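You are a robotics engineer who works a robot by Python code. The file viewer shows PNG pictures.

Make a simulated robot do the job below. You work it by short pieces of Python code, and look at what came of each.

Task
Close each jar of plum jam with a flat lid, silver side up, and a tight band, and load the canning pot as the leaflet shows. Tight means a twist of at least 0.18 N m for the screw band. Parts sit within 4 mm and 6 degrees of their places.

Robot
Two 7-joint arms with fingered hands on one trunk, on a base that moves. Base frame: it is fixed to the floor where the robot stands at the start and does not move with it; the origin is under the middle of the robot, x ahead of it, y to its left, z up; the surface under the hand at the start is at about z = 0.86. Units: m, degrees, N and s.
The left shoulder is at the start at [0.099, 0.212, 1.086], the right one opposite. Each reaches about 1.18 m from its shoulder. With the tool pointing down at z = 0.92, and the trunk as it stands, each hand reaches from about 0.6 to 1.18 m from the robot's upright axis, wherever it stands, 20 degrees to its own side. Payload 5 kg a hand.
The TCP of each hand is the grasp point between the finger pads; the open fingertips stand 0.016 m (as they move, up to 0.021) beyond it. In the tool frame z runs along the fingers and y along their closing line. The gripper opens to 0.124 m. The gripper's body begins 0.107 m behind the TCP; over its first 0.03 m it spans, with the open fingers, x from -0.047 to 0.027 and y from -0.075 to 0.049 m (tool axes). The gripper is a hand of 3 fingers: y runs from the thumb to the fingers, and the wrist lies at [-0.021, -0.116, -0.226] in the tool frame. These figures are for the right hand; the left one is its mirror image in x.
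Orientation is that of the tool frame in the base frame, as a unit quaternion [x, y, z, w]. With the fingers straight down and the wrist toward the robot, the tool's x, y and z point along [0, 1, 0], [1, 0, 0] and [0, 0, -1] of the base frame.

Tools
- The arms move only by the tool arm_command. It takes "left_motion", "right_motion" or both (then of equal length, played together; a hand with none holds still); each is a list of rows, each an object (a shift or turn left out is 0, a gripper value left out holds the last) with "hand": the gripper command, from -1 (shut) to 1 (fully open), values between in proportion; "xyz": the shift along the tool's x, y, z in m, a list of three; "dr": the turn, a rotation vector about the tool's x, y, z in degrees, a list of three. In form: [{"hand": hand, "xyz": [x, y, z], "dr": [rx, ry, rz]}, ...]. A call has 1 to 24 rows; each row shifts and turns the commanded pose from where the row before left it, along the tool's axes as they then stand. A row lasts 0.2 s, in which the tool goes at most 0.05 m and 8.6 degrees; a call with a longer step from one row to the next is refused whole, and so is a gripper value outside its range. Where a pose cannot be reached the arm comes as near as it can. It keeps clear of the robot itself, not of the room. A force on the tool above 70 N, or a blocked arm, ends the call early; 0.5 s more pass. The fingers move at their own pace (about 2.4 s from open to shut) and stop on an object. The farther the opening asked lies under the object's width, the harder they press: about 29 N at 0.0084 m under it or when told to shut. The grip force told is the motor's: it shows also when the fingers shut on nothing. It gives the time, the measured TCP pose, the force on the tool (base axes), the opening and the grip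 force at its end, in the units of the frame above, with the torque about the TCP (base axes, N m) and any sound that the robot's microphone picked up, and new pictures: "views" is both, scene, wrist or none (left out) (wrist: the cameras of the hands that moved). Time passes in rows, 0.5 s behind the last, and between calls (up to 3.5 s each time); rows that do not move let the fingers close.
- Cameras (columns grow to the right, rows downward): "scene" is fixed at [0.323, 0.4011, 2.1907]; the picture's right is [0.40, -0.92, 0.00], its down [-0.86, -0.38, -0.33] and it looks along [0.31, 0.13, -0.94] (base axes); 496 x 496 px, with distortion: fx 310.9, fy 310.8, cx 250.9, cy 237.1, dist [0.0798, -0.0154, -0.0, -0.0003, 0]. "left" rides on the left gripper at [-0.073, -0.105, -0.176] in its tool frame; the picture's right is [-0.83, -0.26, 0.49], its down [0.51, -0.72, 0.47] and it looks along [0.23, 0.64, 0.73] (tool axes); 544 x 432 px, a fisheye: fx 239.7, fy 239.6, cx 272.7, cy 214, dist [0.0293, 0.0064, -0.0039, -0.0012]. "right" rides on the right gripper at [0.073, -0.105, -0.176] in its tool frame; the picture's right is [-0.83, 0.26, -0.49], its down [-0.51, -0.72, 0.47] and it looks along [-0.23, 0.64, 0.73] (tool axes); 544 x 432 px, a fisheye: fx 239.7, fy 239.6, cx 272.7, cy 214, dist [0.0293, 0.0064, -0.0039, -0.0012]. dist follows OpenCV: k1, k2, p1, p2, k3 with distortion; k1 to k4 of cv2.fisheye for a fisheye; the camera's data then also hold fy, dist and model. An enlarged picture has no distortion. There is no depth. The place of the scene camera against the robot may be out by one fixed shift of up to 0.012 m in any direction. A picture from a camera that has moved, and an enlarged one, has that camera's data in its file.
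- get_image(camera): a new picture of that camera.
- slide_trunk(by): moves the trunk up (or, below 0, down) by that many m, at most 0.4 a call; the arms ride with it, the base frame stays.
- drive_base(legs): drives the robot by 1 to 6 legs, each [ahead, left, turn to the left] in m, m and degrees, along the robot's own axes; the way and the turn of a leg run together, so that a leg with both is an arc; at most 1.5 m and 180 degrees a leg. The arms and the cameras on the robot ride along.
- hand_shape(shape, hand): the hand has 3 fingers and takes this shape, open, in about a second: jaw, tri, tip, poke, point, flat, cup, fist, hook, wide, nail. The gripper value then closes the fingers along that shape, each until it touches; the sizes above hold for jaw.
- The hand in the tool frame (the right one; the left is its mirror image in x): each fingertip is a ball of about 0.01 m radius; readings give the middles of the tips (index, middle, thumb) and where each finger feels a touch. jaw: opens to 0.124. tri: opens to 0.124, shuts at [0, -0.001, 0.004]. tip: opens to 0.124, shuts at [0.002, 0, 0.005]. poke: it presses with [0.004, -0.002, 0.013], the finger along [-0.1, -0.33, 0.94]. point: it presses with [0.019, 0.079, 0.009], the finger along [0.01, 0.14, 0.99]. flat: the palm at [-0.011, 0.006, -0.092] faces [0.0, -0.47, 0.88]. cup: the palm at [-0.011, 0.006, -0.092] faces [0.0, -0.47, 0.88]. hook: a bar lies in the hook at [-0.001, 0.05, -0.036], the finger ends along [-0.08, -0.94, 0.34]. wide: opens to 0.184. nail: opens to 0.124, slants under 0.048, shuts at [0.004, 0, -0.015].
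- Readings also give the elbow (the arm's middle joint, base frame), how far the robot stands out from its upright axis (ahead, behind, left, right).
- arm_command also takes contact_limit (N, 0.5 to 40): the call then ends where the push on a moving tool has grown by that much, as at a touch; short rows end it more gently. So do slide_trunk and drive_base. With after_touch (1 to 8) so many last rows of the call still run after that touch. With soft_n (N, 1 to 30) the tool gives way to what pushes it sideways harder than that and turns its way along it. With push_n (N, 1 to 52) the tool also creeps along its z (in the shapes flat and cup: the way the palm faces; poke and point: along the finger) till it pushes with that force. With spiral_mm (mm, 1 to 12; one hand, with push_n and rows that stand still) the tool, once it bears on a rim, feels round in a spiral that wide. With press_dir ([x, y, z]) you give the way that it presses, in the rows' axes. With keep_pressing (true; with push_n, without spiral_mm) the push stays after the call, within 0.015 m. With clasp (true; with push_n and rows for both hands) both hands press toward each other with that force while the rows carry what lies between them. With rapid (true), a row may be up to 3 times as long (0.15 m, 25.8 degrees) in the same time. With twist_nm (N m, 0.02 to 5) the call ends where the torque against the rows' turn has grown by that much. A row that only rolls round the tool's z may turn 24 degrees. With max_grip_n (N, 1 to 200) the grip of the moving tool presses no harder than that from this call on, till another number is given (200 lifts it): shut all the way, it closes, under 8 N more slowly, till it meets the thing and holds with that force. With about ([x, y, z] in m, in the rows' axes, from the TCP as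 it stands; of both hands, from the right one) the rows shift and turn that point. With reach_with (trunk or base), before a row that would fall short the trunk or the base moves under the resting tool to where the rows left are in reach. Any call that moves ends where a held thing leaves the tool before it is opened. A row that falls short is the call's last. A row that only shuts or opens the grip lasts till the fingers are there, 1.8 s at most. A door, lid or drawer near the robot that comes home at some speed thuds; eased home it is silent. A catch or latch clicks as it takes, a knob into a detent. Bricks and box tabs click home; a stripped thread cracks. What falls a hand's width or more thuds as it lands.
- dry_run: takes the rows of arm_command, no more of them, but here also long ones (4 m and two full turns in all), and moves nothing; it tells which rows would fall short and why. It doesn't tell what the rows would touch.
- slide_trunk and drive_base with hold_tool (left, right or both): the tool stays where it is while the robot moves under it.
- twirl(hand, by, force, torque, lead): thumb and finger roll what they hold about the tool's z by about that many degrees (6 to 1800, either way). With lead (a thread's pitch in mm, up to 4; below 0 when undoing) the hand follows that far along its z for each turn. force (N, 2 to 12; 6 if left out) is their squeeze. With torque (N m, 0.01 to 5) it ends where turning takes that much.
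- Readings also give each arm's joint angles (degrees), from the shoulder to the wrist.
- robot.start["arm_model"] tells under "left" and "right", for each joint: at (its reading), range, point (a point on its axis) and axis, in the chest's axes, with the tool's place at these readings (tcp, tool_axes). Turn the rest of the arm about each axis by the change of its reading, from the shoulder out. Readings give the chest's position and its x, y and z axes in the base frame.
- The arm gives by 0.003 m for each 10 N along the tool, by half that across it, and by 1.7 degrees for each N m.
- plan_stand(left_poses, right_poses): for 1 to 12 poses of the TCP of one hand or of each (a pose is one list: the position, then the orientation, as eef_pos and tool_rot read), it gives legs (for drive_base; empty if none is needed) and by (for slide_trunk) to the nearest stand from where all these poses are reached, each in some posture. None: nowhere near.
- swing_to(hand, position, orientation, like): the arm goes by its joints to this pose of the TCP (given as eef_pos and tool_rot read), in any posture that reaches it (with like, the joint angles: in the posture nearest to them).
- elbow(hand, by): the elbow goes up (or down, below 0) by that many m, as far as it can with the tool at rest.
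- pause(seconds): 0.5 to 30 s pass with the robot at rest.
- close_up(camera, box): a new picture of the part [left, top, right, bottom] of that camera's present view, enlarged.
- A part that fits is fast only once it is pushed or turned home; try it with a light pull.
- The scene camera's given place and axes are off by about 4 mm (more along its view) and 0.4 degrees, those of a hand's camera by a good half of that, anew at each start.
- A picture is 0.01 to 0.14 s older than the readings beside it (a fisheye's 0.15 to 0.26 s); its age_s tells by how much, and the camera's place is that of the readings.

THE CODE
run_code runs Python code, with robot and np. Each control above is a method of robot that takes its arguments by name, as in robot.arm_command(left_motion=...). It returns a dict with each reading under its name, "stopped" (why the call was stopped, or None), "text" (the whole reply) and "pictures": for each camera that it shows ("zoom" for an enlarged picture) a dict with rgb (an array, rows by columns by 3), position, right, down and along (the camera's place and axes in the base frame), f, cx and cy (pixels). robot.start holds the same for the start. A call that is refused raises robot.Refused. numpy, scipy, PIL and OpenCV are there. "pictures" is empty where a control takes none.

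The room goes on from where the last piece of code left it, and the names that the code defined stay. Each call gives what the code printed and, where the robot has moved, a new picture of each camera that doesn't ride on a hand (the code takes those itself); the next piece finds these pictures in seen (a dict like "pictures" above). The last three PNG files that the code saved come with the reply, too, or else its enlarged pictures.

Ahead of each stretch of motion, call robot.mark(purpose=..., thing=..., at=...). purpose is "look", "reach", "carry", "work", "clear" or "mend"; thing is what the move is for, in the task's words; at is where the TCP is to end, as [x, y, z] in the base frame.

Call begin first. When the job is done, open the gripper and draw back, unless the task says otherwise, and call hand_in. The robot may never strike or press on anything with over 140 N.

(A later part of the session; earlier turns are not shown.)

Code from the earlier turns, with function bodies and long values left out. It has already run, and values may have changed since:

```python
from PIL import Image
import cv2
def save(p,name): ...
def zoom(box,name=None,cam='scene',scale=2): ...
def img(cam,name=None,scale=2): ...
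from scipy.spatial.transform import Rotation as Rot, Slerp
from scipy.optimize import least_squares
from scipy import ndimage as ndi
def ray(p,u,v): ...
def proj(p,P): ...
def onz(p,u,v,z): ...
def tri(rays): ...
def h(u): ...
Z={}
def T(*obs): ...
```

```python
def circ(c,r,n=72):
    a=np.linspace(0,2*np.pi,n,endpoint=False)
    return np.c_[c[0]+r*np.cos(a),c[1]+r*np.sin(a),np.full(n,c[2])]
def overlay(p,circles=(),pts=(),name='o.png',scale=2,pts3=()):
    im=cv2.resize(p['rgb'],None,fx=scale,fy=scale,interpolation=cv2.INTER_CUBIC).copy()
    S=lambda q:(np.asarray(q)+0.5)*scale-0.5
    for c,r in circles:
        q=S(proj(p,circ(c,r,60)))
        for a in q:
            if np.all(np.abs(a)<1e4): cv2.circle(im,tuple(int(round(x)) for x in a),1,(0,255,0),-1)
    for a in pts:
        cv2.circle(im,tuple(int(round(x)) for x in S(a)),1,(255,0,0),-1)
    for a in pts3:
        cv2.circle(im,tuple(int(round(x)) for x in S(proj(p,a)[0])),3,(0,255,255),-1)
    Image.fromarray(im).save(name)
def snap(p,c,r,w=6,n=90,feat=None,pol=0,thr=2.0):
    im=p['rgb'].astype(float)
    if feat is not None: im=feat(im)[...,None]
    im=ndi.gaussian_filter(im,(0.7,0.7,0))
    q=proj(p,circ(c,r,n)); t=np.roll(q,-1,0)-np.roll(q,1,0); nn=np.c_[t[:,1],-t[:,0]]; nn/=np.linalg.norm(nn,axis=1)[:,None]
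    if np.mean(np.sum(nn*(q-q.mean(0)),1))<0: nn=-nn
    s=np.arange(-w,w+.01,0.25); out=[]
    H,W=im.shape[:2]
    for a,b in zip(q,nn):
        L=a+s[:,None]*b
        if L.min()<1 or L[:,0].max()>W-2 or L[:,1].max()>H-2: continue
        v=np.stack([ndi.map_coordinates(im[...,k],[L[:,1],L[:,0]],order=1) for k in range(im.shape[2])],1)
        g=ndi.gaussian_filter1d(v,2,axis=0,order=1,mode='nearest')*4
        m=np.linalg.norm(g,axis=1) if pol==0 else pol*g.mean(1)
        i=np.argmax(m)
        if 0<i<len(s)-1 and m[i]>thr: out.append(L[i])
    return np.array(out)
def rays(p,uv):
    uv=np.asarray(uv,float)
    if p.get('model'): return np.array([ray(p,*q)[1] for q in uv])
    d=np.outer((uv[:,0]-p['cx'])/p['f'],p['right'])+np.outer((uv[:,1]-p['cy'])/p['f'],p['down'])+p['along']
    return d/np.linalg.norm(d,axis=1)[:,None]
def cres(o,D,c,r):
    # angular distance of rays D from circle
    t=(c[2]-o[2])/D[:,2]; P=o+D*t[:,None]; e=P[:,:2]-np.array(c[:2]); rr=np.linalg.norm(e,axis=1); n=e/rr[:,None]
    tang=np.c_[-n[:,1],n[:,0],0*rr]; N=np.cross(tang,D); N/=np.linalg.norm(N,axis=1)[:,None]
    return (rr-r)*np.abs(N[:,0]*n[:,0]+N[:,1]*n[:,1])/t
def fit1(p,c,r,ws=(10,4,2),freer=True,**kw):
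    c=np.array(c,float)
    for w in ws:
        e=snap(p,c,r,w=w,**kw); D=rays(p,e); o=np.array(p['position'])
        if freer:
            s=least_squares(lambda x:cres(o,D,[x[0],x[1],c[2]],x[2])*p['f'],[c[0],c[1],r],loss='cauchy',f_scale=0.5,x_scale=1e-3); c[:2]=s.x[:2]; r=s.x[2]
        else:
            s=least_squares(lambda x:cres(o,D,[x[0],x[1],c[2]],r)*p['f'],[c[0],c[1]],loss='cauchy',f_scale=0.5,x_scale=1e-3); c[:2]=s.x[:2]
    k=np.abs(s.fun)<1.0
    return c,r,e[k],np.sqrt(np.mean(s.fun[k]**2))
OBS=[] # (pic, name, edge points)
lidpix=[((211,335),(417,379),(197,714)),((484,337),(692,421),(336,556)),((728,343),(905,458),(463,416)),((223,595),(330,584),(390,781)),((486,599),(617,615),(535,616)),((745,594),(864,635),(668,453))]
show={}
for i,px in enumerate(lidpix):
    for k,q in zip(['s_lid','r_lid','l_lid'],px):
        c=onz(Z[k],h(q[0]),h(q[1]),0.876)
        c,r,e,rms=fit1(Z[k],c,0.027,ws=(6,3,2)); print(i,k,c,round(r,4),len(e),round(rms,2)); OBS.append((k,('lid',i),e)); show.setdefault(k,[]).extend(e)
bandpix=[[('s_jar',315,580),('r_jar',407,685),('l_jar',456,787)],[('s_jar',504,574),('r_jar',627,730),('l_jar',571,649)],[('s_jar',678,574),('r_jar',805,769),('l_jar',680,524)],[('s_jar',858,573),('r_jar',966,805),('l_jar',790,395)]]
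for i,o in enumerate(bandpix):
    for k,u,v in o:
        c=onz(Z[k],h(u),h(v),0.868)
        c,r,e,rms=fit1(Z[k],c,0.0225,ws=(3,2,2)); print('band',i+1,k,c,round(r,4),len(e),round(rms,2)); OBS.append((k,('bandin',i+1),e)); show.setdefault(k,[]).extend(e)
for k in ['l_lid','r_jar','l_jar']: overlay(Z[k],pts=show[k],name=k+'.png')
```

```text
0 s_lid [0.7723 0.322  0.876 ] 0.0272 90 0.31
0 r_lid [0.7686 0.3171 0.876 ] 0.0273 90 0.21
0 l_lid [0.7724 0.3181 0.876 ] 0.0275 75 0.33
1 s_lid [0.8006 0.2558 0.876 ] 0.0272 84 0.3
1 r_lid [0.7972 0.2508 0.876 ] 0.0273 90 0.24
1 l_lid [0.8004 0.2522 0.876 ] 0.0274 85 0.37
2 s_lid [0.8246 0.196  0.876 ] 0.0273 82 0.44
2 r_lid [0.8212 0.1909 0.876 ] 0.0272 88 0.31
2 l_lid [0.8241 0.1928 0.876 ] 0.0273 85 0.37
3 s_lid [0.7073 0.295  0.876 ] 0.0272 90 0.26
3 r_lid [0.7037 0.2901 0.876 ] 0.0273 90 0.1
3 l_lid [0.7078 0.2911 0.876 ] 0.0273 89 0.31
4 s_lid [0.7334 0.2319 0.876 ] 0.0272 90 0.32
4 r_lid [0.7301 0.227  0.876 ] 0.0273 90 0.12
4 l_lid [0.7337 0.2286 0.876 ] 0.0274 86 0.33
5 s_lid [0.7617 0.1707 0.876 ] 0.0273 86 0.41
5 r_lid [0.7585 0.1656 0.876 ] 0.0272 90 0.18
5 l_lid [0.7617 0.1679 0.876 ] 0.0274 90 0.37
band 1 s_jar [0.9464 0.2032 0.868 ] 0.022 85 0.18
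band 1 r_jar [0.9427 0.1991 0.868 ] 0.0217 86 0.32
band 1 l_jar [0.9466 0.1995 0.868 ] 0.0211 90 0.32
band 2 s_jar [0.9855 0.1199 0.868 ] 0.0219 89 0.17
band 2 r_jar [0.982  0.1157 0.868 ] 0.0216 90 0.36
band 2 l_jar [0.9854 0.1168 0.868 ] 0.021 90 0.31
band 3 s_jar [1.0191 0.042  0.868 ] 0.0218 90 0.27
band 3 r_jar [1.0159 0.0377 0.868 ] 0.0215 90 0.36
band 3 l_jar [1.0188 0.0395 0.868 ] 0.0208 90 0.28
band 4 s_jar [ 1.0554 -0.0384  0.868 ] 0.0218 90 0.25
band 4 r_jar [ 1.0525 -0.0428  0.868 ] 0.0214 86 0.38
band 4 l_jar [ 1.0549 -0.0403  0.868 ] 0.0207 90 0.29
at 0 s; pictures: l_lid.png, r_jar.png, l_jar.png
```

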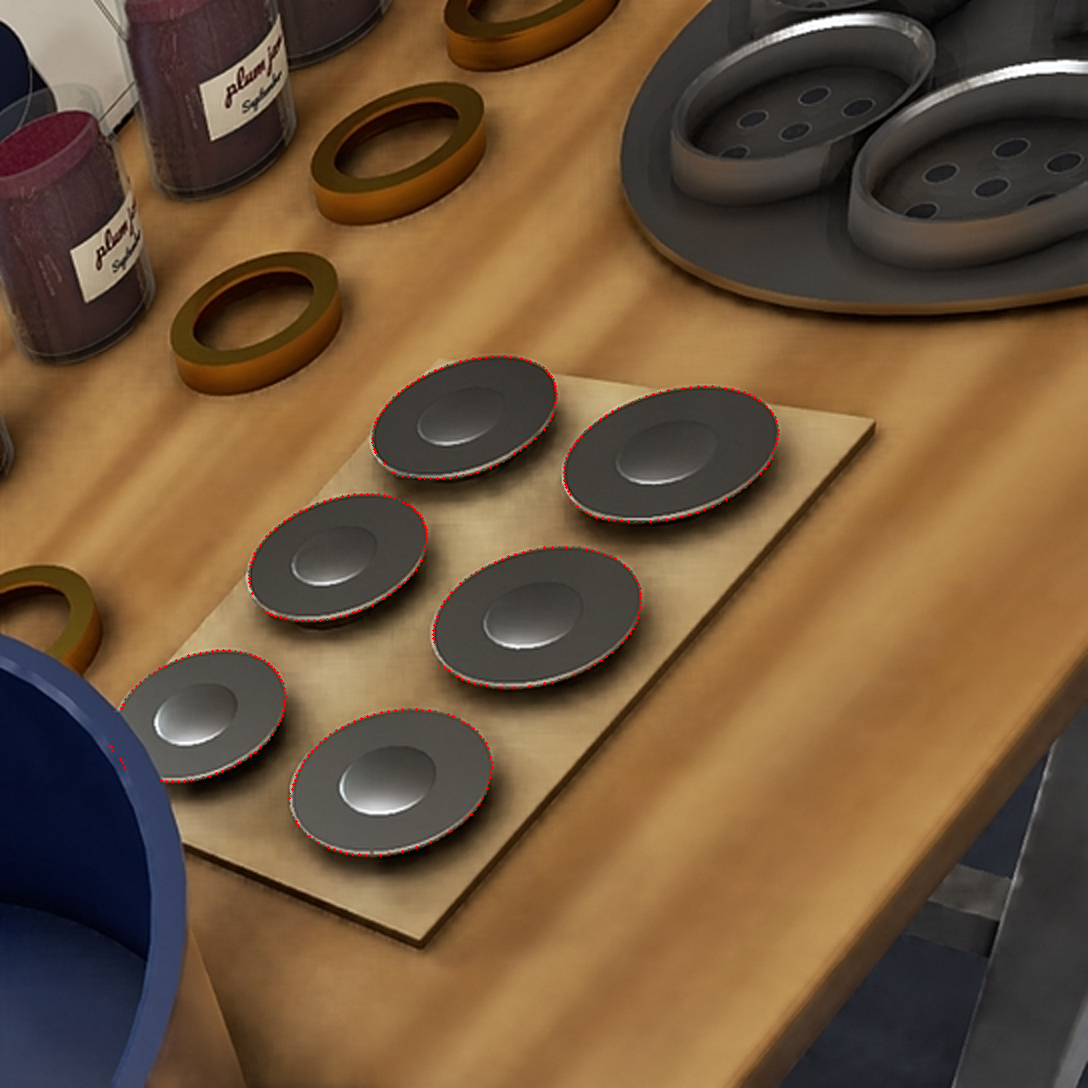

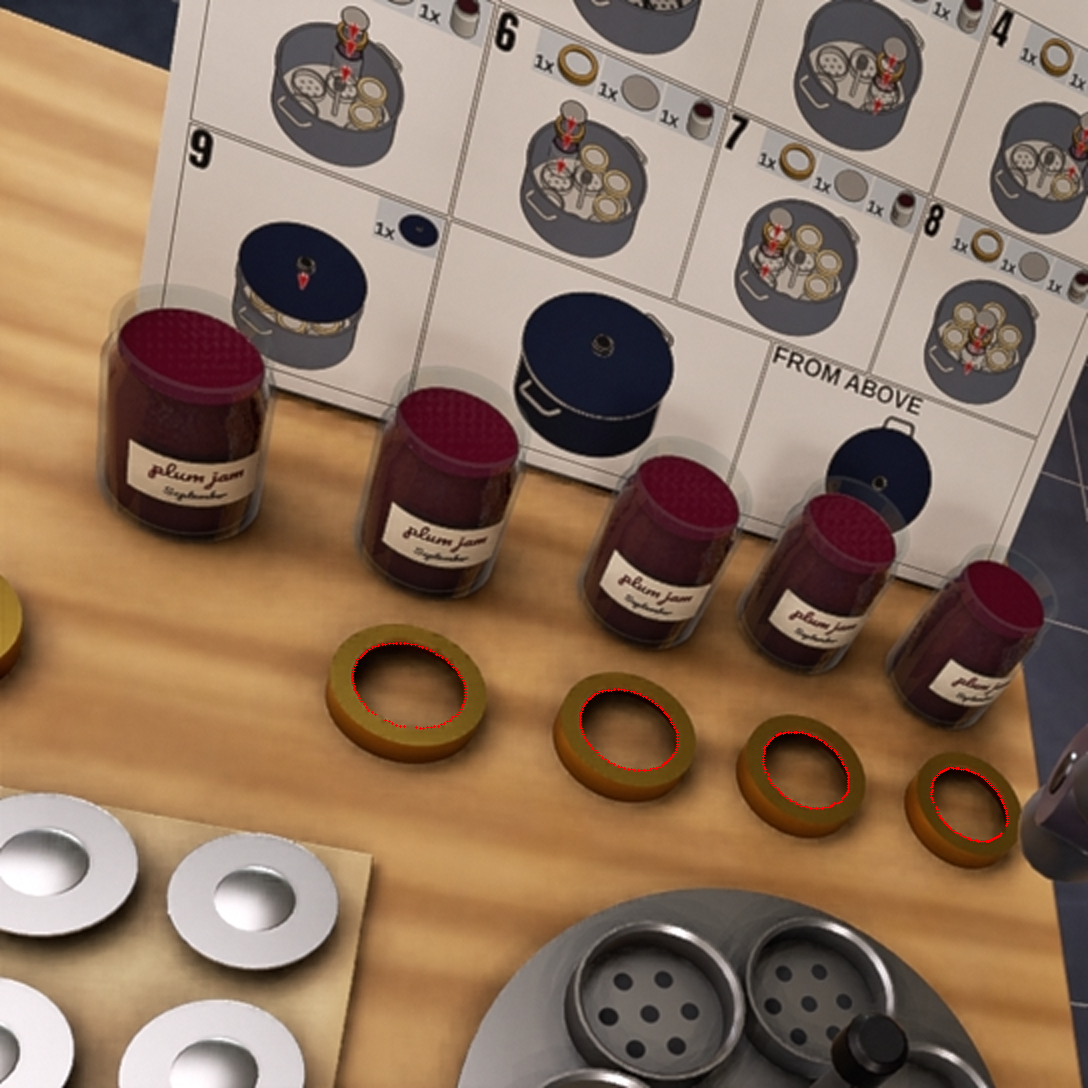

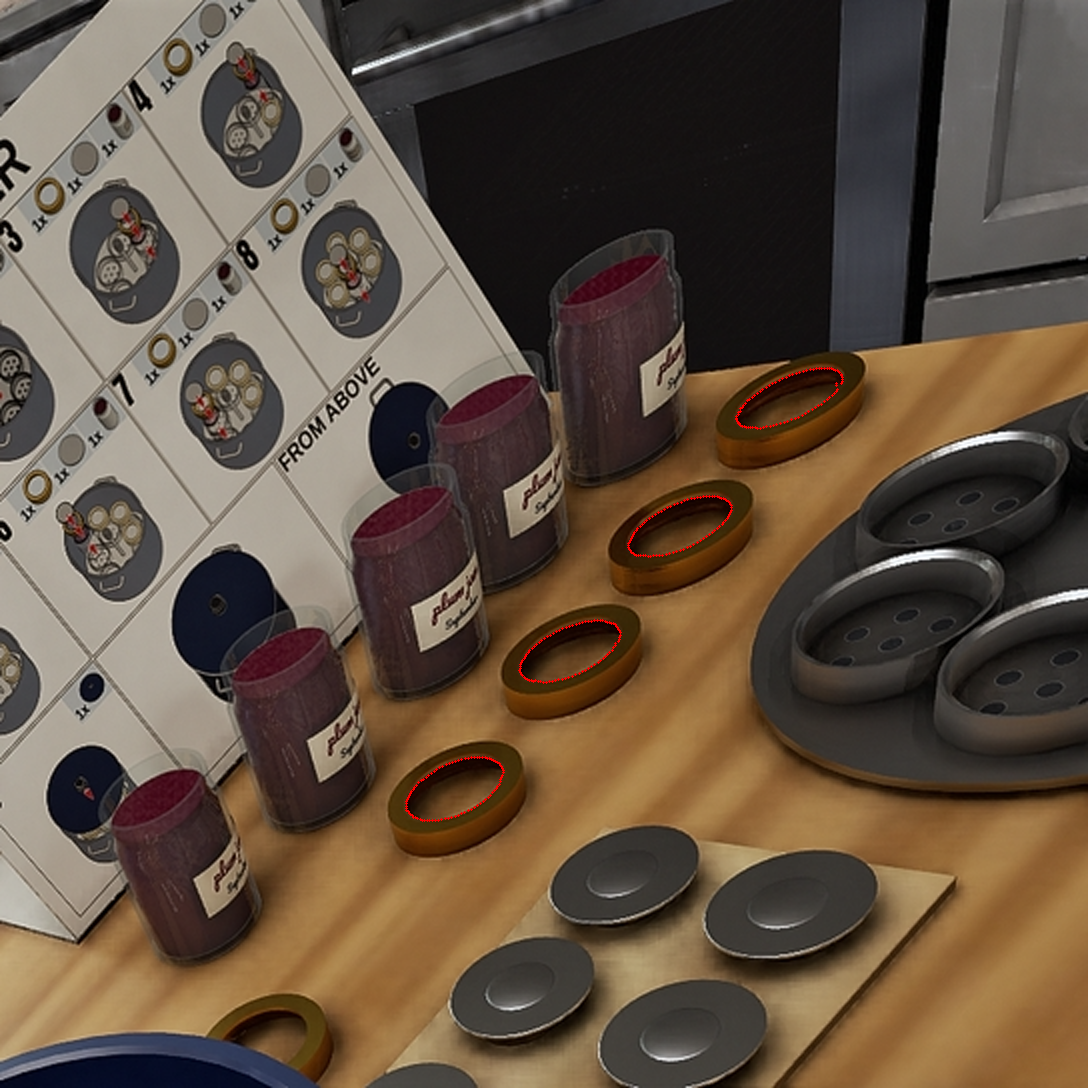

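```python
show={}
jampix=[[('s_jar',135,371),('r_jar',190,348),('l_jar',157,799)],[('s_jar',336,367),('r_jar',458,424),('l_jar',281,656)],[('s_jar',540,360),('r_jar',687,493),('l_jar',402,515)],[('s_jar',704,344),('r_jar',852,529),('l_jar',486,402)],[('s_jar',880,365),('r_jar',1004,594),('l_jar',613,282)]]
for i,o in enumerate(jampix):
    for k,u,v in o:
        c=onz(Z[k],h(u),h(v),0.934)
        c,r,e,rms=fit1(Z[k],c,0.0235,ws=(3,2,2),thr=1); print('jam',i,k,c,round(r,4),len(e),round(rms,2)); OBS.append((k,('jam',i),e)); show.setdefault(k,[]).extend(e)
holepix=[[('s_rack',326,325),('r_rack',416,278),('l_jar',898,643)],[('s_rack',547,279),('r_rack',667,261),('l_jar',956,525)],[('s_rack',728,447),('r_rack',834,461)],[('s_rack',690,668),('r_rack',773,706),('l_rack',461,855)],[('s_rack',464,717),('r_rack',508,757),('l_rack',431,919)],[('s_rack',282,542),('r_rack',316,524),('l_jar',1050,688)]]
for i,o in enumerate(holepix):
    for k,u,v in o:
        if k=='l_rack': continue
        c=onz(Z[k],h(u),h(v),0.863)
        c,r,e,rms=fit1(Z[k],c,0.0038,ws=(2,2),n=24,thr=1); print('hole',i,k,c,round(r,4),len(e),round(rms,2)); OBS.append((k,('hole',i),e)); show.setdefault(k,[]).extend(e)
# pot rim outer from hand-picked points
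def fitpts(obs,x0):
    def f(x): return np.concatenate([cres(np.array(Z[k]['position']),rays(Z[k],h(np.array(q,float))),x[:3],x[3])*Z[k]['f'] for k,q in obs])
    s=least_squares(f,x0,x_scale=1e-3); return s.x,s.fun
print(fitpts([('s_pot',[(105,480),(485,122),(862,500),(490,848),(200,230),(770,225),(770,735)]),('l_pot',[(847,400),(575,144),(350,870),(770,205),(640,765),(800,570),(300,238)]),('r_pot',[(423,800),(30,626),(100,973),(340,703)])],[0.68,0.49,0.97,0.135]))
```

```text
jam 0 s_jar [0.9836 0.3253 0.934 ] 0.0226 69 0.49
jam 0 r_jar [0.9793 0.3222 0.934 ] 0.0214 74 0.47
jam 0 l_jar [0.979  0.3218 0.934 ] 0.0238 86 0.35
jam 1 s_jar [1.0236 0.2384 0.934 ] 0.0233 66 0.41
jam 1 r_jar [1.0209 0.2348 0.934 ] 0.0215 73 0.53
jam 1 l_jar [1.02   0.2363 0.934 ] 0.0243 88 0.38
jam 2 s_jar [1.0662 0.1502 0.934 ] 0.0222 71 0.48
jam 2 r_jar [1.0591 0.1463 0.934 ] 0.024 88 0.25
jam 2 l_jar [1.0599 0.1496 0.934 ] 0.0238 90 0.28
jam 3 s_jar [1.1065 0.0809 0.934 ] 0.0222 74 0.55
jam 3 r_jar [1.0994 0.0776 0.934 ] 0.0241 86 0.43
jam 3 l_jar [1.0994 0.0815 0.934 ] 0.0241 89 0.33
jam 4 s_jar [1.1282 0.0007 0.934 ] 0.0219 73 0.55
jam 4 r_jar [ 1.125  -0.0032  0.934 ] 0.0207 59 0.53
jam 4 l_jar [1.1193 0.002  0.934 ] 0.0235 81 0.32
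hole 0 s_rack [0.8666 0.0519 0.863 ] 0.0039 24 0.0
hole 0 r_rack [0.864  0.0471 0.863 ] 0.0039 24 0.1
hole 0 l_jar [0.8676 0.0488 0.863 ] 0.0035 22 0.22
hole 1 s_rack [ 0.9081 -0.0064  0.863 ] 0.0038 24 0.04
hole 1 r_rack [ 0.9057 -0.0114  0.863 ] 0.0038 24 0.08
hole 1 l_jar [ 0.9089 -0.0088  0.863 ] 0.0033 24 0.09
hole 2 s_rack [ 0.8782 -0.0712  0.863 ] 0.0038 24 0.08
hole 2 r_rack [ 0.8761 -0.0766  0.863 ] 0.0038 24 0.12
hole 3 s_rack [ 0.8073 -0.0781  0.863 ] 0.0039 24 0.06
hole 3 r_rack [ 0.8051 -0.0837  0.863 ] 0.0039 24 0.08
hole 4 s_rack [ 0.7659 -0.0199  0.863 ] 0.0039 24 0.06
hole 4 r_rack [ 0.7634 -0.0253  0.863 ] 0.0039 24 0.07
hole 5 s_rack [0.7955 0.045  0.863 ] 0.0039 24 0.07
hole 5 r_rack [0.7929 0.04   0.863 ] 0.004 24 0.11
hole 5 l_jar [0.7969 0.0422 0.863 ] 0.0036 24 0.07
(array([0.6818, 0.4975, 0.9907, 0.1321]), array([ 1.6737, -2.6717, -6.3172, -1.3315,  3.891 ,  3.5291, -1.7386,  2.8973,  0.0976, -4.785 ,  3.809 ,  1.2725,  1.2595, -1.5985, -1.535 , -1.0148,  1.8797,
       -3.2447]))
at 0 s; pictures: none, as the robot has not moved
```

```python
OBS=[o for o in OBS if o[1][0] in('lid','bandin','hole')]
show={}
for k in ['s_pot','l_pot','r_pot']:
    c,r,e,rms=fit1(Z[k],[0.6818,0.4975,0.9907],0.1335,ws=(7,3,2),n=180); print(k,c,r,len(e),rms); show[k]=e
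    overlay(Z[k],pts=e,circles=[(c,r)],name=k+'.png')
```

```text
s_pot [0.6798 0.4998 0.9907] 0.13093946556028002 163 0.18919949270274883
l_pot [0.6814 0.4944 0.9907] 0.13036164778079515 134 0.32307651029682094
r_pot [0.6765 0.4974 0.9907] 0.1310681219964104 102 0.1800830168827056
at 0 s; pictures: s_pot.png, l_pot.png, r_pot.png
```

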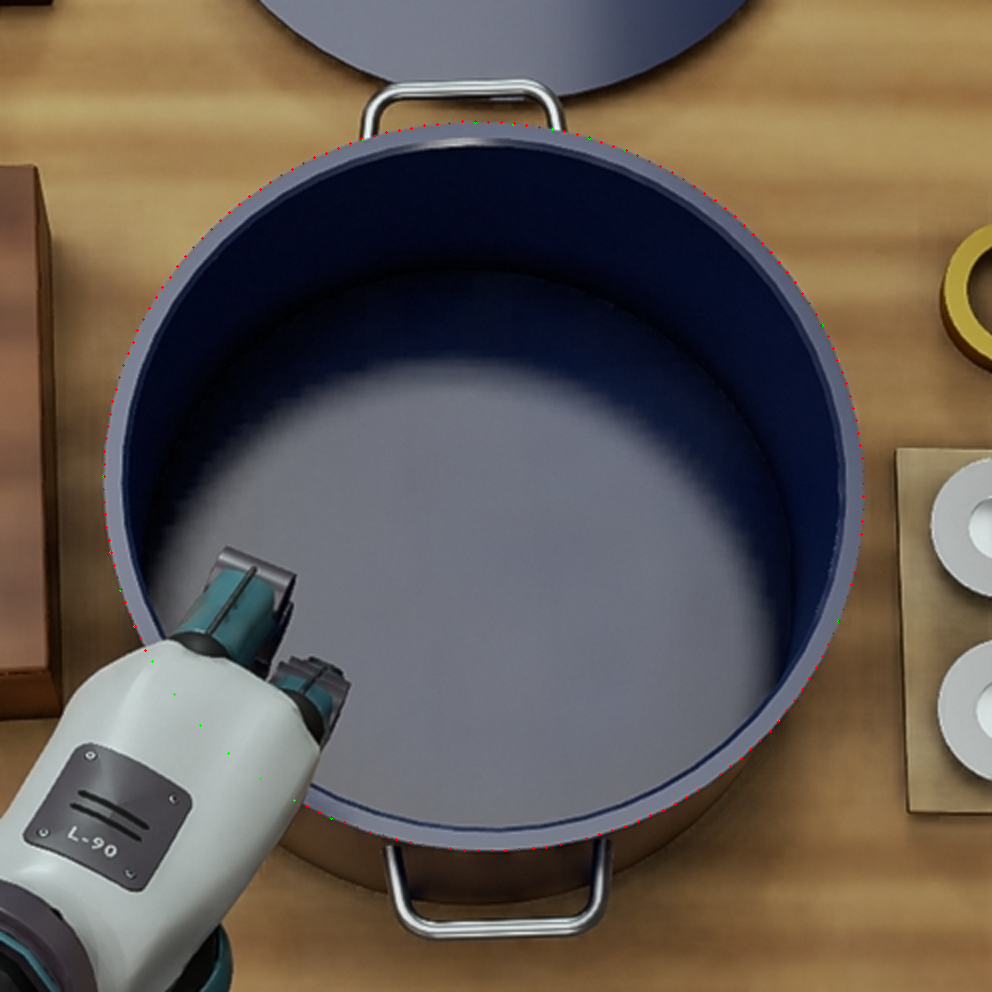

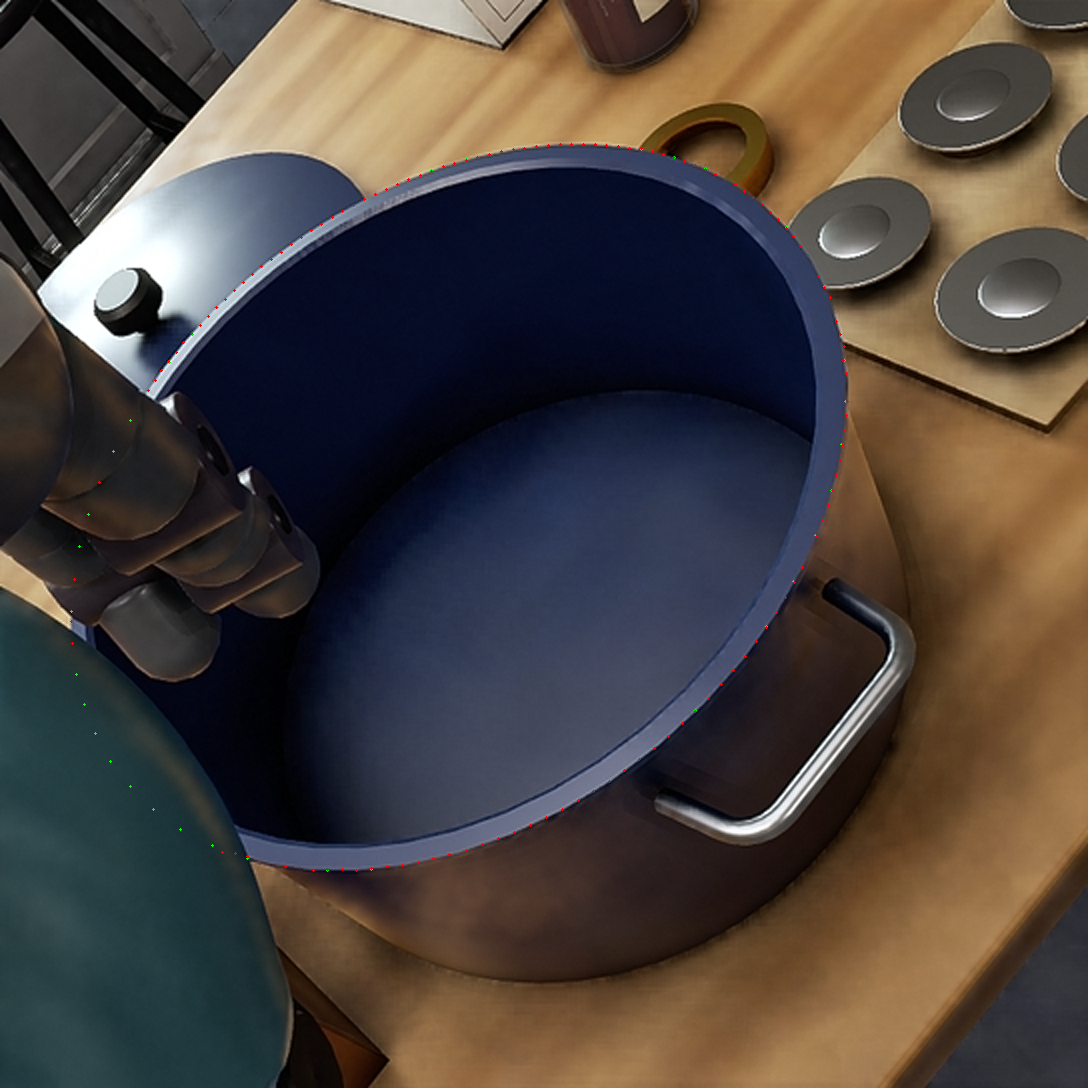

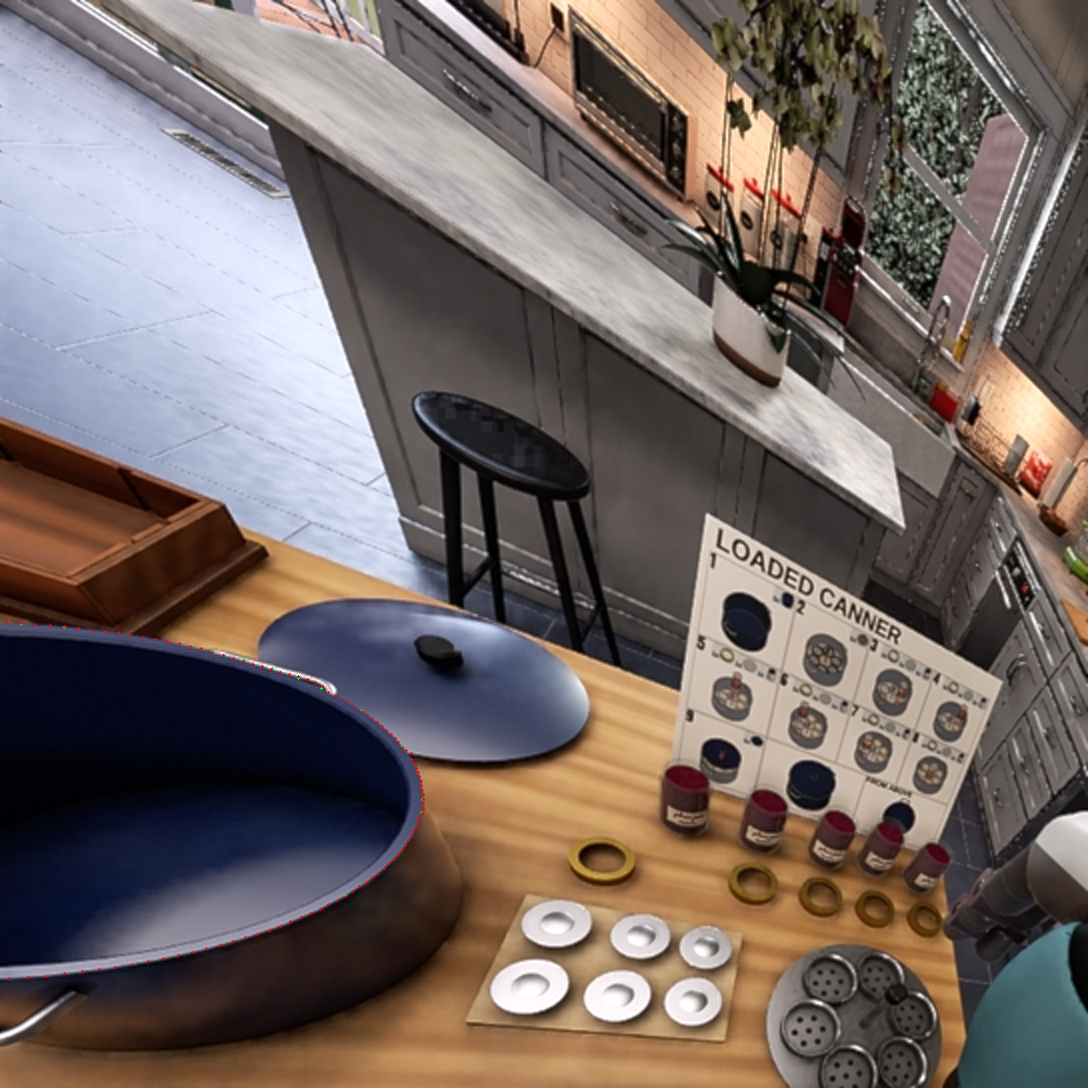

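```python
for k in ['s_pot','l_pot','r_pot']: OBS.append((k,('potout',0),show[k]))
CAL={'s':np.zeros(6),'r':np.zeros(6),'l':np.zeros(6)}
def corr(p,cal):
    R=np.c_[p['right'],p['down'],p['along']]; U,_,Vt=np.linalg.svd(R); R=U@Vt
    q=dict(p); q['position']=np.array(p['position'])+R@cal[:3]; R2=R@Rot.from_rotvec(cal[3:]).as_matrix()
    q['right'],q['down'],q['along']=R2.T; return q
def C(k): return corr(Z[k],CAL[k[0]])
INIT={}
def bundle(OBS,zr0,extra=None,verbose=True):
    names=sorted(set(o[1] for o in OBS)); kinds=sorted(set(n[0] for n in names))
    for n in names:
        if n not in INIT:
            k,_,e=[o for o in OBS if o[1]==n][0]; p=Z[k]; D=rays(p,e); o=np.array(p['position']); z=zr0[n[0]][0]
            P=o+D*((z-o[2])/D[:,2])[:,None]; s=least_squares(lambda x:np.hypot(P[:,0]-x[0],P[:,1]-x[1])-zr0[n[0]][1],P[:,:2].mean(0)); INIT[n]=s.x
    x0=np.concatenate([CAL['s'],CAL['r'],CAL['l']]+[zr0[k] for k in kinds]+[INIT[n] for n in names])
    sig=np.r_[[.006,.006,.009],[np.radians(.35)]*3,[.0018]*3,[np.radians(.2)]*3,[.0018]*3,[np.radians(.2)]*3]
    def un(x):
        cal={'s':x[:6],'r':x[6:12],'l':x[12:18]}; zr={k:x[18+2*i:20+2*i] for i,k in enumerate(kinds)}; b=18+2*len(kinds)
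        return cal,zr,{n:x[b+2*i:b+2*i+2] for i,n in enumerate(names)}
    def f(x):
        cal,zr,xy=un(x); out=[x[:18]/sig]; pc={}
        for k,n,e in OBS:
            if k not in pc: pc[k]=corr(Z[k],cal[k[0]])
            p=pc[k]; r=cres(p['position'],rays(p,e),[*xy[n],zr[n[0]][0]],zr[n[0]][1])*p['f']
            r=np.sign(r)*np.sqrt(np.log1p((r/0.7)**2))*0.7
            out.append(r/0.3*np.sqrt(min(1,4/len(e))))
        if extra: out.append(extra(cal,zr,xy))
        return np.concatenate(out)
    s=least_squares(f,x0,x_scale=1e-3); cal,zr,xy=un(s.x)
    cov=np.linalg.inv(s.jac.T@s.jac); sd=un(np.sqrt(np.diag(cov)))
    if verbose:
        for k in cal: print(k,cal[k][:3]*1000,np.degrees(cal[k][3:]),'sd',sd[0][k][:3]*1000)
        for k in zr: print(k,zr[k],sd[1][k])
        for n in xy: print(n,xy[n],sd[2][n])
        print('cost',s.cost)
    return cal,zr,xy
ZR={'lid':np.array([.876,.0272]),'bandin':np.array([.868,.022]),'hole':np.array([.863,.0039]),'potout':np.array([.99,.131])}
cal,zr,xy=bundle(OBS,ZR)
```

```text
s [ 1.5253 -2.7515  4.896 ] [-0.2738  0.1917 -0.1182] sd [2.6304 2.6644 4.8166]
r [-0.5441  0.188   2.3646] [0.1709 0.137  0.1075] sd [1.621  1.3784 1.3939]
l [-0.8386  0.1975 -2.5563] [ 0.0201  0.1999 -0.081 ] sd [1.4211 1.5978 1.3456]
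bandin [0.8705 0.0215] [0.0031 0.0001]
hole [0.8659 0.0039] [0.0031 0.    ]
lid [0.8769 0.0272] [0.003  0.0002]
potout [0.9934 0.1299] [0.0024 0.0007]
('bandin', 1) [0.944 0.198] [0.0031 0.0018]
('bandin', 2) [0.9831 0.115 ] [0.0033 0.002 ]
('bandin', 3) [1.0169 0.0374] [0.0035 0.0023]
('bandin', 4) [ 1.0533 -0.0427] [0.0038 0.0027]
('hole', 0) [0.8652 0.0471] [0.0027 0.0021]
('hole', 1) [ 0.9066 -0.011 ] [0.003  0.0024]
('hole', 2) [ 0.877  -0.0757] [0.0028 0.0026]
('hole', 3) [ 0.8065 -0.0826] [0.0025 0.0026]
('hole', 4) [ 0.7651 -0.0247] [0.0023 0.0023]
('hole', 5) [0.7945 0.0401] [0.0024 0.0021]
('lid', 0) [0.7713 0.3159] [0.0022 0.0016]
('lid', 1) [0.7997 0.2499] [0.0024 0.0016]
('lid', 2) [0.8237 0.1903] [0.0025 0.0017]
('lid', 3) [0.7067 0.289 ] [0.002  0.0015]
('lid', 4) [0.7329 0.2261] [0.0021 0.0015]
('lid', 5) [0.7612 0.165 ] [0.0022 0.0017]
('potout', 0) [0.6786 0.4931] [0.0019 0.0019]
cost 81.95630613362607
at 0 s; pictures: none, as the robot has not moved
```

```python
CAL.update(cal); ZR.update(zr); INIT.update(xy)
def T(*obs):
    P,e=tri([ray(C(k),h(u),h(v)) for k,u,v in obs]); return P,np.array(e)
for o in jampix: print(T(*o))
print('knob',T(('s_rack',672,402),('r_rack',778,318),('l_rack',363,740)))
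print('cover knob',T(('l_pot',122,291),('r_pot',437,646),('s_cov',505,408)))
print('board', T(('s_lid',76,737),('r_lid',118,702),('l_lid',420,937)),T(('s_lid',886,748),('r_lid',967,765),('l_lid',874,421)))
def boxat(cam,P,half):
    p=robot.get_image(camera=cam)['pictures'][cam]; q=proj(corr(p,CAL[cam[0]]),P)[0]
    H,W=p['rgb'].shape[:2]
    b=[max(0,q[0]-half),max(0,q[1]-half),min(W,q[0]+half),min(H,q[1]+half)]
    return [int(round(x)) for x in b]
def look(cam,P,half,key,name=None):
    Z[key]=zoom(boxat(cam,P,half),name,cam=cam); return C(key)
look('right',[0.98,0.32,0.90],22,'r_j0','l1.png'); look('left',[0.98,0.32,0.90],22,'l_j0','l2.png'); look('left',[1.125,0,0.90],20,'l_j4','l3.png'); look('scene',[0.98,0.32,0.90],16,'s_j0');
```

```text
(array([0.9793, 0.3197, 0.9377]), array([0.0007, 0.0006, 0.001 ]))
(array([1.0198, 0.2332, 0.9379]), array([0.0004, 0.0009, 0.0013]))
(array([1.0623, 0.1457, 0.9365]), array([0.0009, 0.0008, 0.001 ]))
(array([1.1023, 0.0768, 0.937 ]), array([0.0002, 0.0002, 0.0002]))
(array([ 1.1248, -0.003 ,  0.9367]), array([0.0007, 0.0007, 0.0011]))
knob (array([ 0.8372, -0.0182,  0.9759]), array([0.0004, 0.0004, 0.0006]))
cover knob (array([0.9789, 0.6062, 0.9077]), array([0.0012, 0.0006, 0.0009]))
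board (array([0.6604, 0.3091, 0.8638]), array([0.0008, 0.0004, 0.0006])) (array([0.7419, 0.1159, 0.8621]), array([0.0001, 0.0001, 0.0001]))
at 0 s; pictures: l1.png, l2.png, l3.png
```

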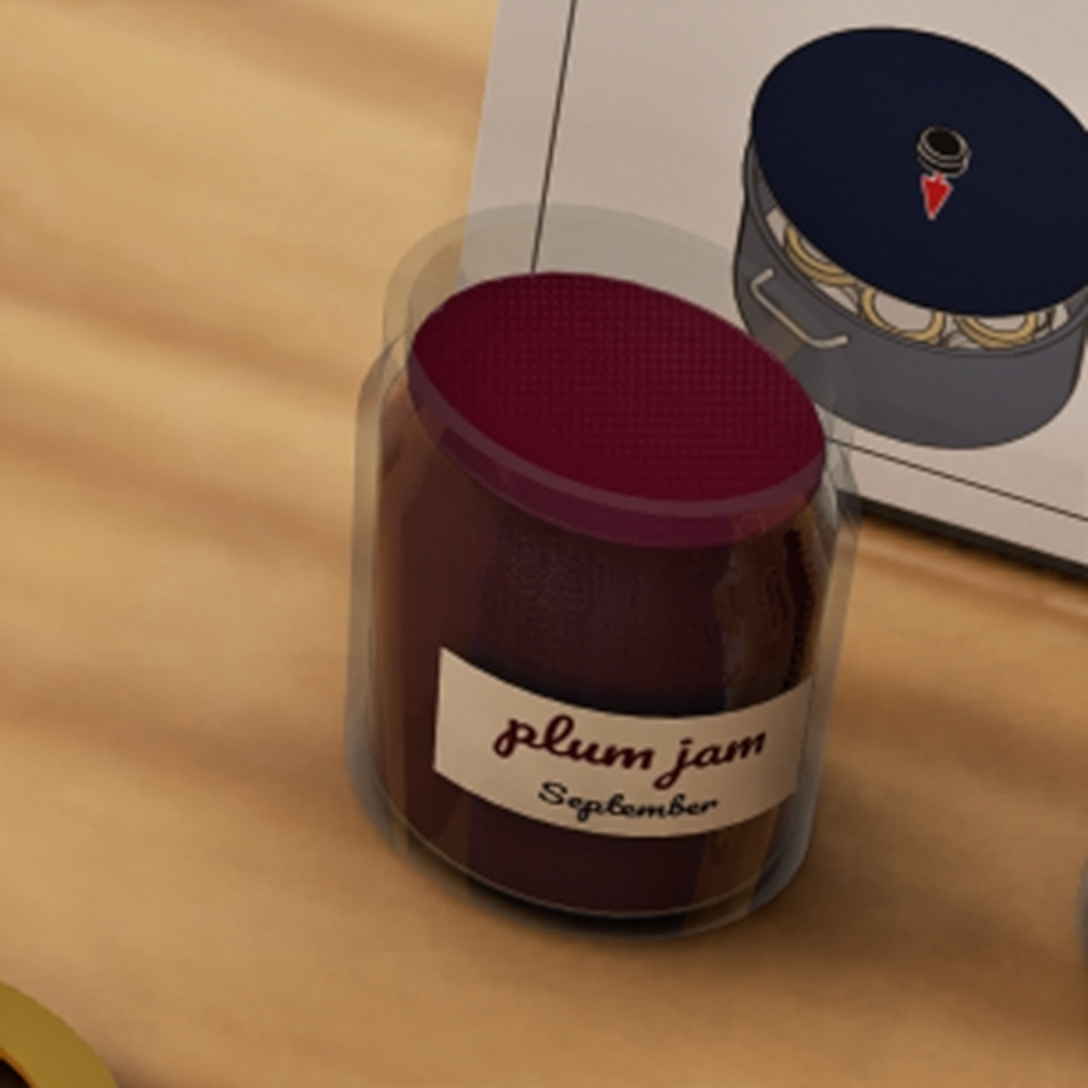

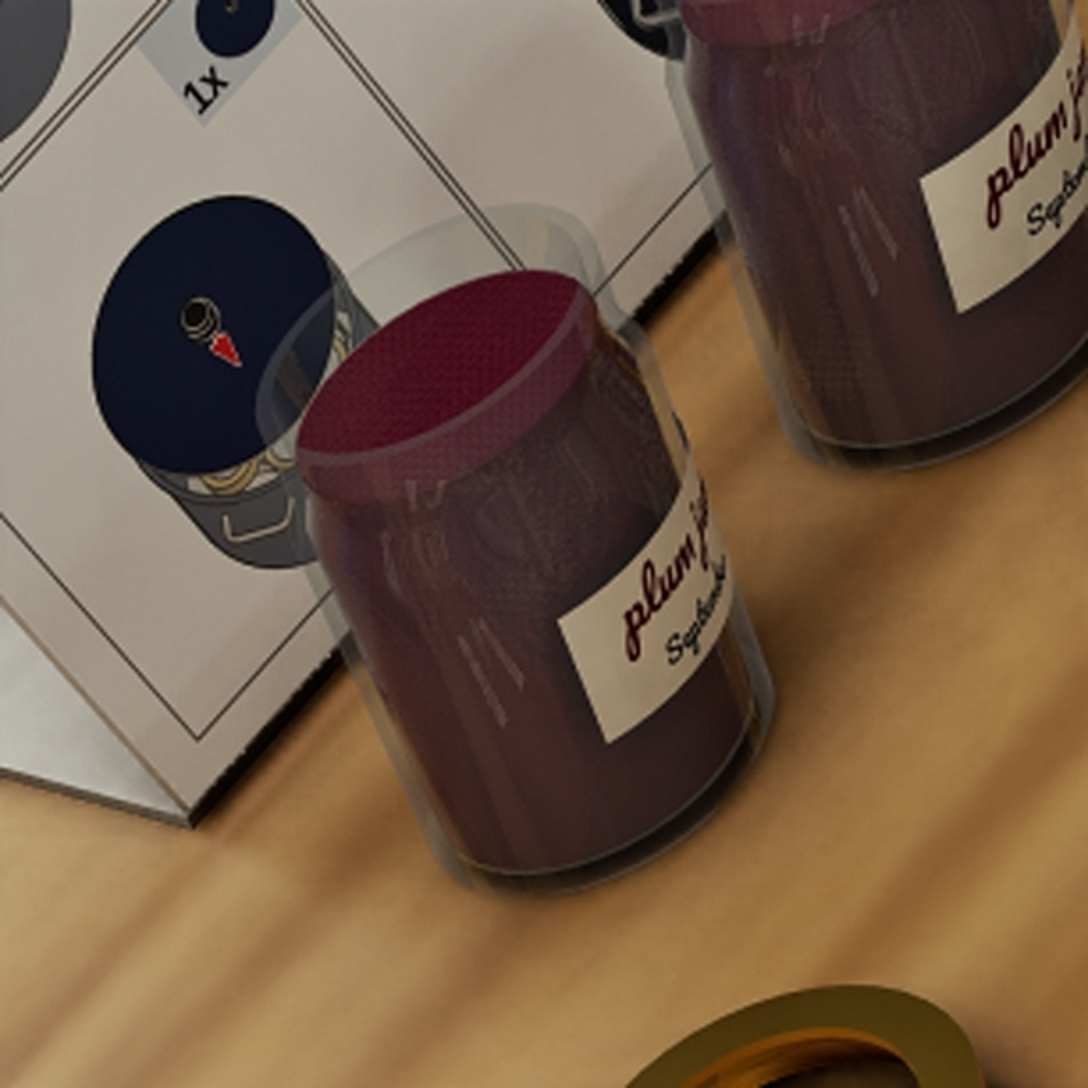

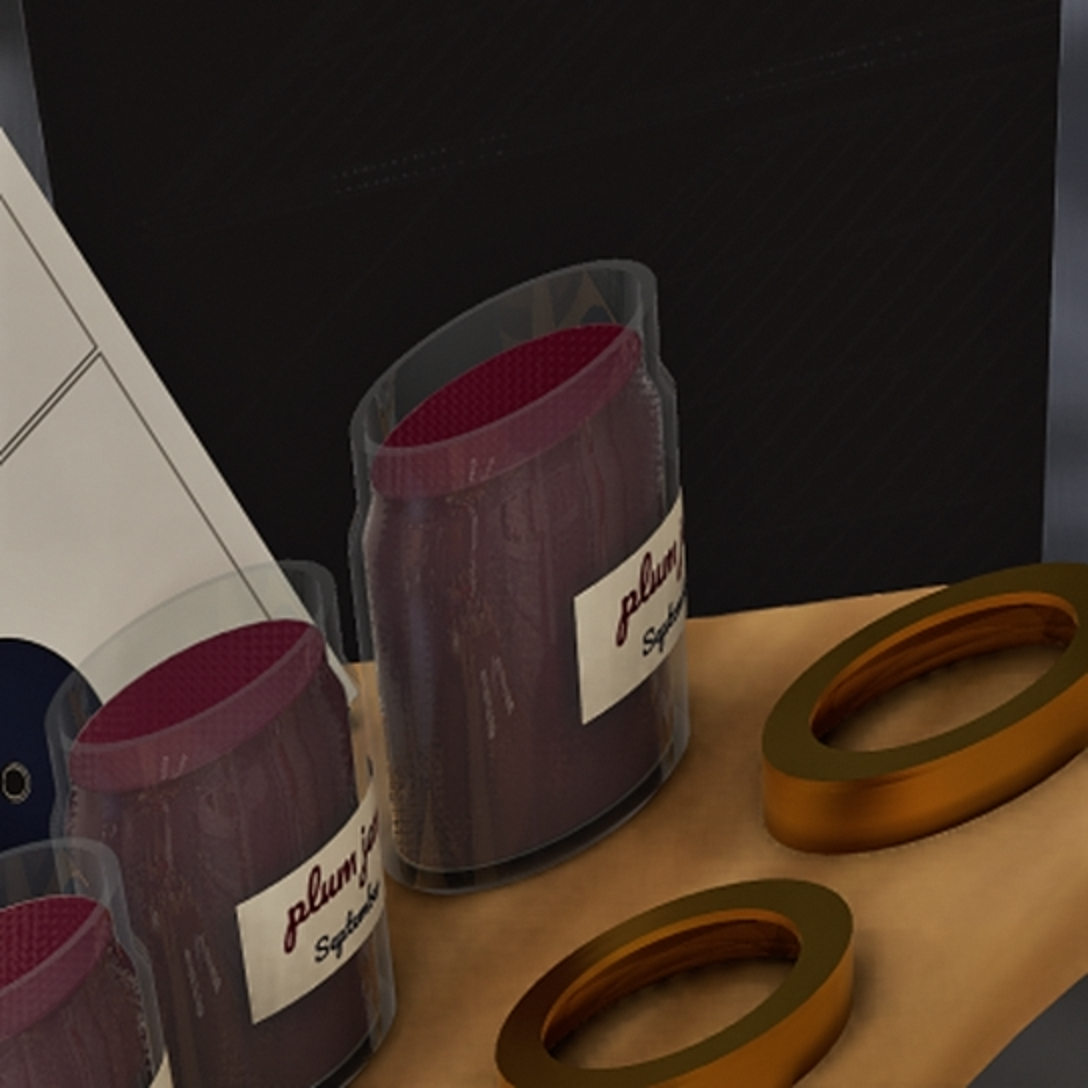

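```python
def fitpts(obs,x0,fix={}):
    idx=[i for i in range(4) if i not in fix]; x0=np.array(x0,float)
    for i,v in fix.items(): x0[i]=v
    def f(y):
        x=x0.copy(); x[idx]=y
        return np.concatenate([cres(C(k)['position'],rays(C(k),h(np.array(q,float))),x[:3],x[3])*Z[k]['f'] for k,q in obs])
    s=least_squares(f,x0[idx],x_scale=1e-3); x=x0.copy(); x[idx]=s.x; return x,np.round(s.fun,1)
print('rim',fitpts([('r_j0',[(385,285),(530,205),(650,222),(740,258),(600,510),(680,518),(500,475)]),('l_j0',[(257,405),(300,312),(400,245),(520,203),(580,220),(600,265),(330,464),(450,428),(540,368)])],[.98,.32,.945,.027]))
print('jam',fitpts([('r_j0',[(408,365),(545,272),(720,320),(826,450),(680,548),(520,512)]),('l_j0',[(297,455),(400,320),(535,269),(594,305),(470,472),(350,505)])],[.98,.32,.935,.024]))
print('base',fitpts([('r_j0',[(640,938),(480,905),(750,915)]),('l_j0',[(520,896),(640,868),(740,785)])],[.98,.32,.86,.028],{0:.9785,1:.320}))
print('band top',fitpts([('l_j4',[(763,742),(860,630),(1030,564),(850,780),(980,740)])],[1.053,-.043,.8705,.031],{2:.8705}))
print('band bot',fitpts([('l_j4',[(767,820),(830,852),(950,830),(1050,778)])],[1.053,-.043,.86,.031],{0:1.0533,1:-.0427}))
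def sil(k,pts,c):
    p=C(k); D=rays(p,h(np.array(pts,float))); o=p['position']; out=[]
    for d in D:
        n=np.array([-d[1],d[0]])/np.hypot(d[0],d[1]); t=((np.array(c[:2])-o[:2])@d[:2])/(d[:2]@d[:2])
        out.append(((o[:2]-c[:2])@n,o[2]+t*d[2]))
    return np.array(out)
print(sil('r_j0',[(357,410),(345,740),(860,500),(812,830),(383,330)],np.array([.9785,.320])))
print(sil('l_j4',[(352,450),(358,500),(349,540),(382,860),(658,300),(662,360),(678,400),(689,740)],np.array([1.124,-.003])))
print('rack knob',sil('l_rack',[(336,752),(334,770),(387,735),(384,755),(345,785),(364,780),(324,905)],np.array([.8358,-.0178])))
```

```text
rim (array([0.9792, 0.3194, 0.9431, 0.027 ]), array([-0.8,  0.1, -0.1,  1. ,  0.7, -0.5,  2.1, -0. ,  2. , -1.7, -0.2, -1. ,  0.1, -0.8, -1.4,  0.3]))
jam (array([0.9805, 0.3196, 0.9331, 0.0241]), array([ 0. ,  0.9, -0.4,  0.7, -1.1,  0.5, -0.8, -1.3,  1. , -0.2, -0.2,  0.6]))
base (array([0.9785, 0.32  , 0.8619, 0.0299]), array([-1. , -2.9,  2.4, -0.8,  1.8,  0.7]))
band top (array([ 1.0543, -0.044 ,  0.8705,  0.0302]), array([-0.1, -0.1,  0.1,  0.3, -0.2]))
band bot (array([ 1.0533, -0.0427,  0.8566,  0.0293]), array([ 0. , -0.8,  0.1,  0.7]))
[[ 0.028   0.9256]
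 [ 0.0281  0.8623]
 [-0.0303  0.9306]
 [-0.0309  0.8628]
 [ 0.0255  0.9401]]
[[ 0.027   0.9396]
 [ 0.0269  0.9304]
 [ 0.0292  0.9242]
 [ 0.0296  0.8602]
 [-0.027   0.9398]
 [-0.0273  0.9295]
 [-0.0297  0.9215]
 [-0.0293  0.8583]]
rack knob [[ 0.013   0.9745]
 [ 0.0123  0.9637]
 [-0.0114  0.975 ]
 [-0.0121  0.9636]
 [ 0.0049  0.9519]
 [-0.0047  0.9516]
 [ 0.0034  0.8678]]
at 0 s; pictures: none, as the robot has not moved
```

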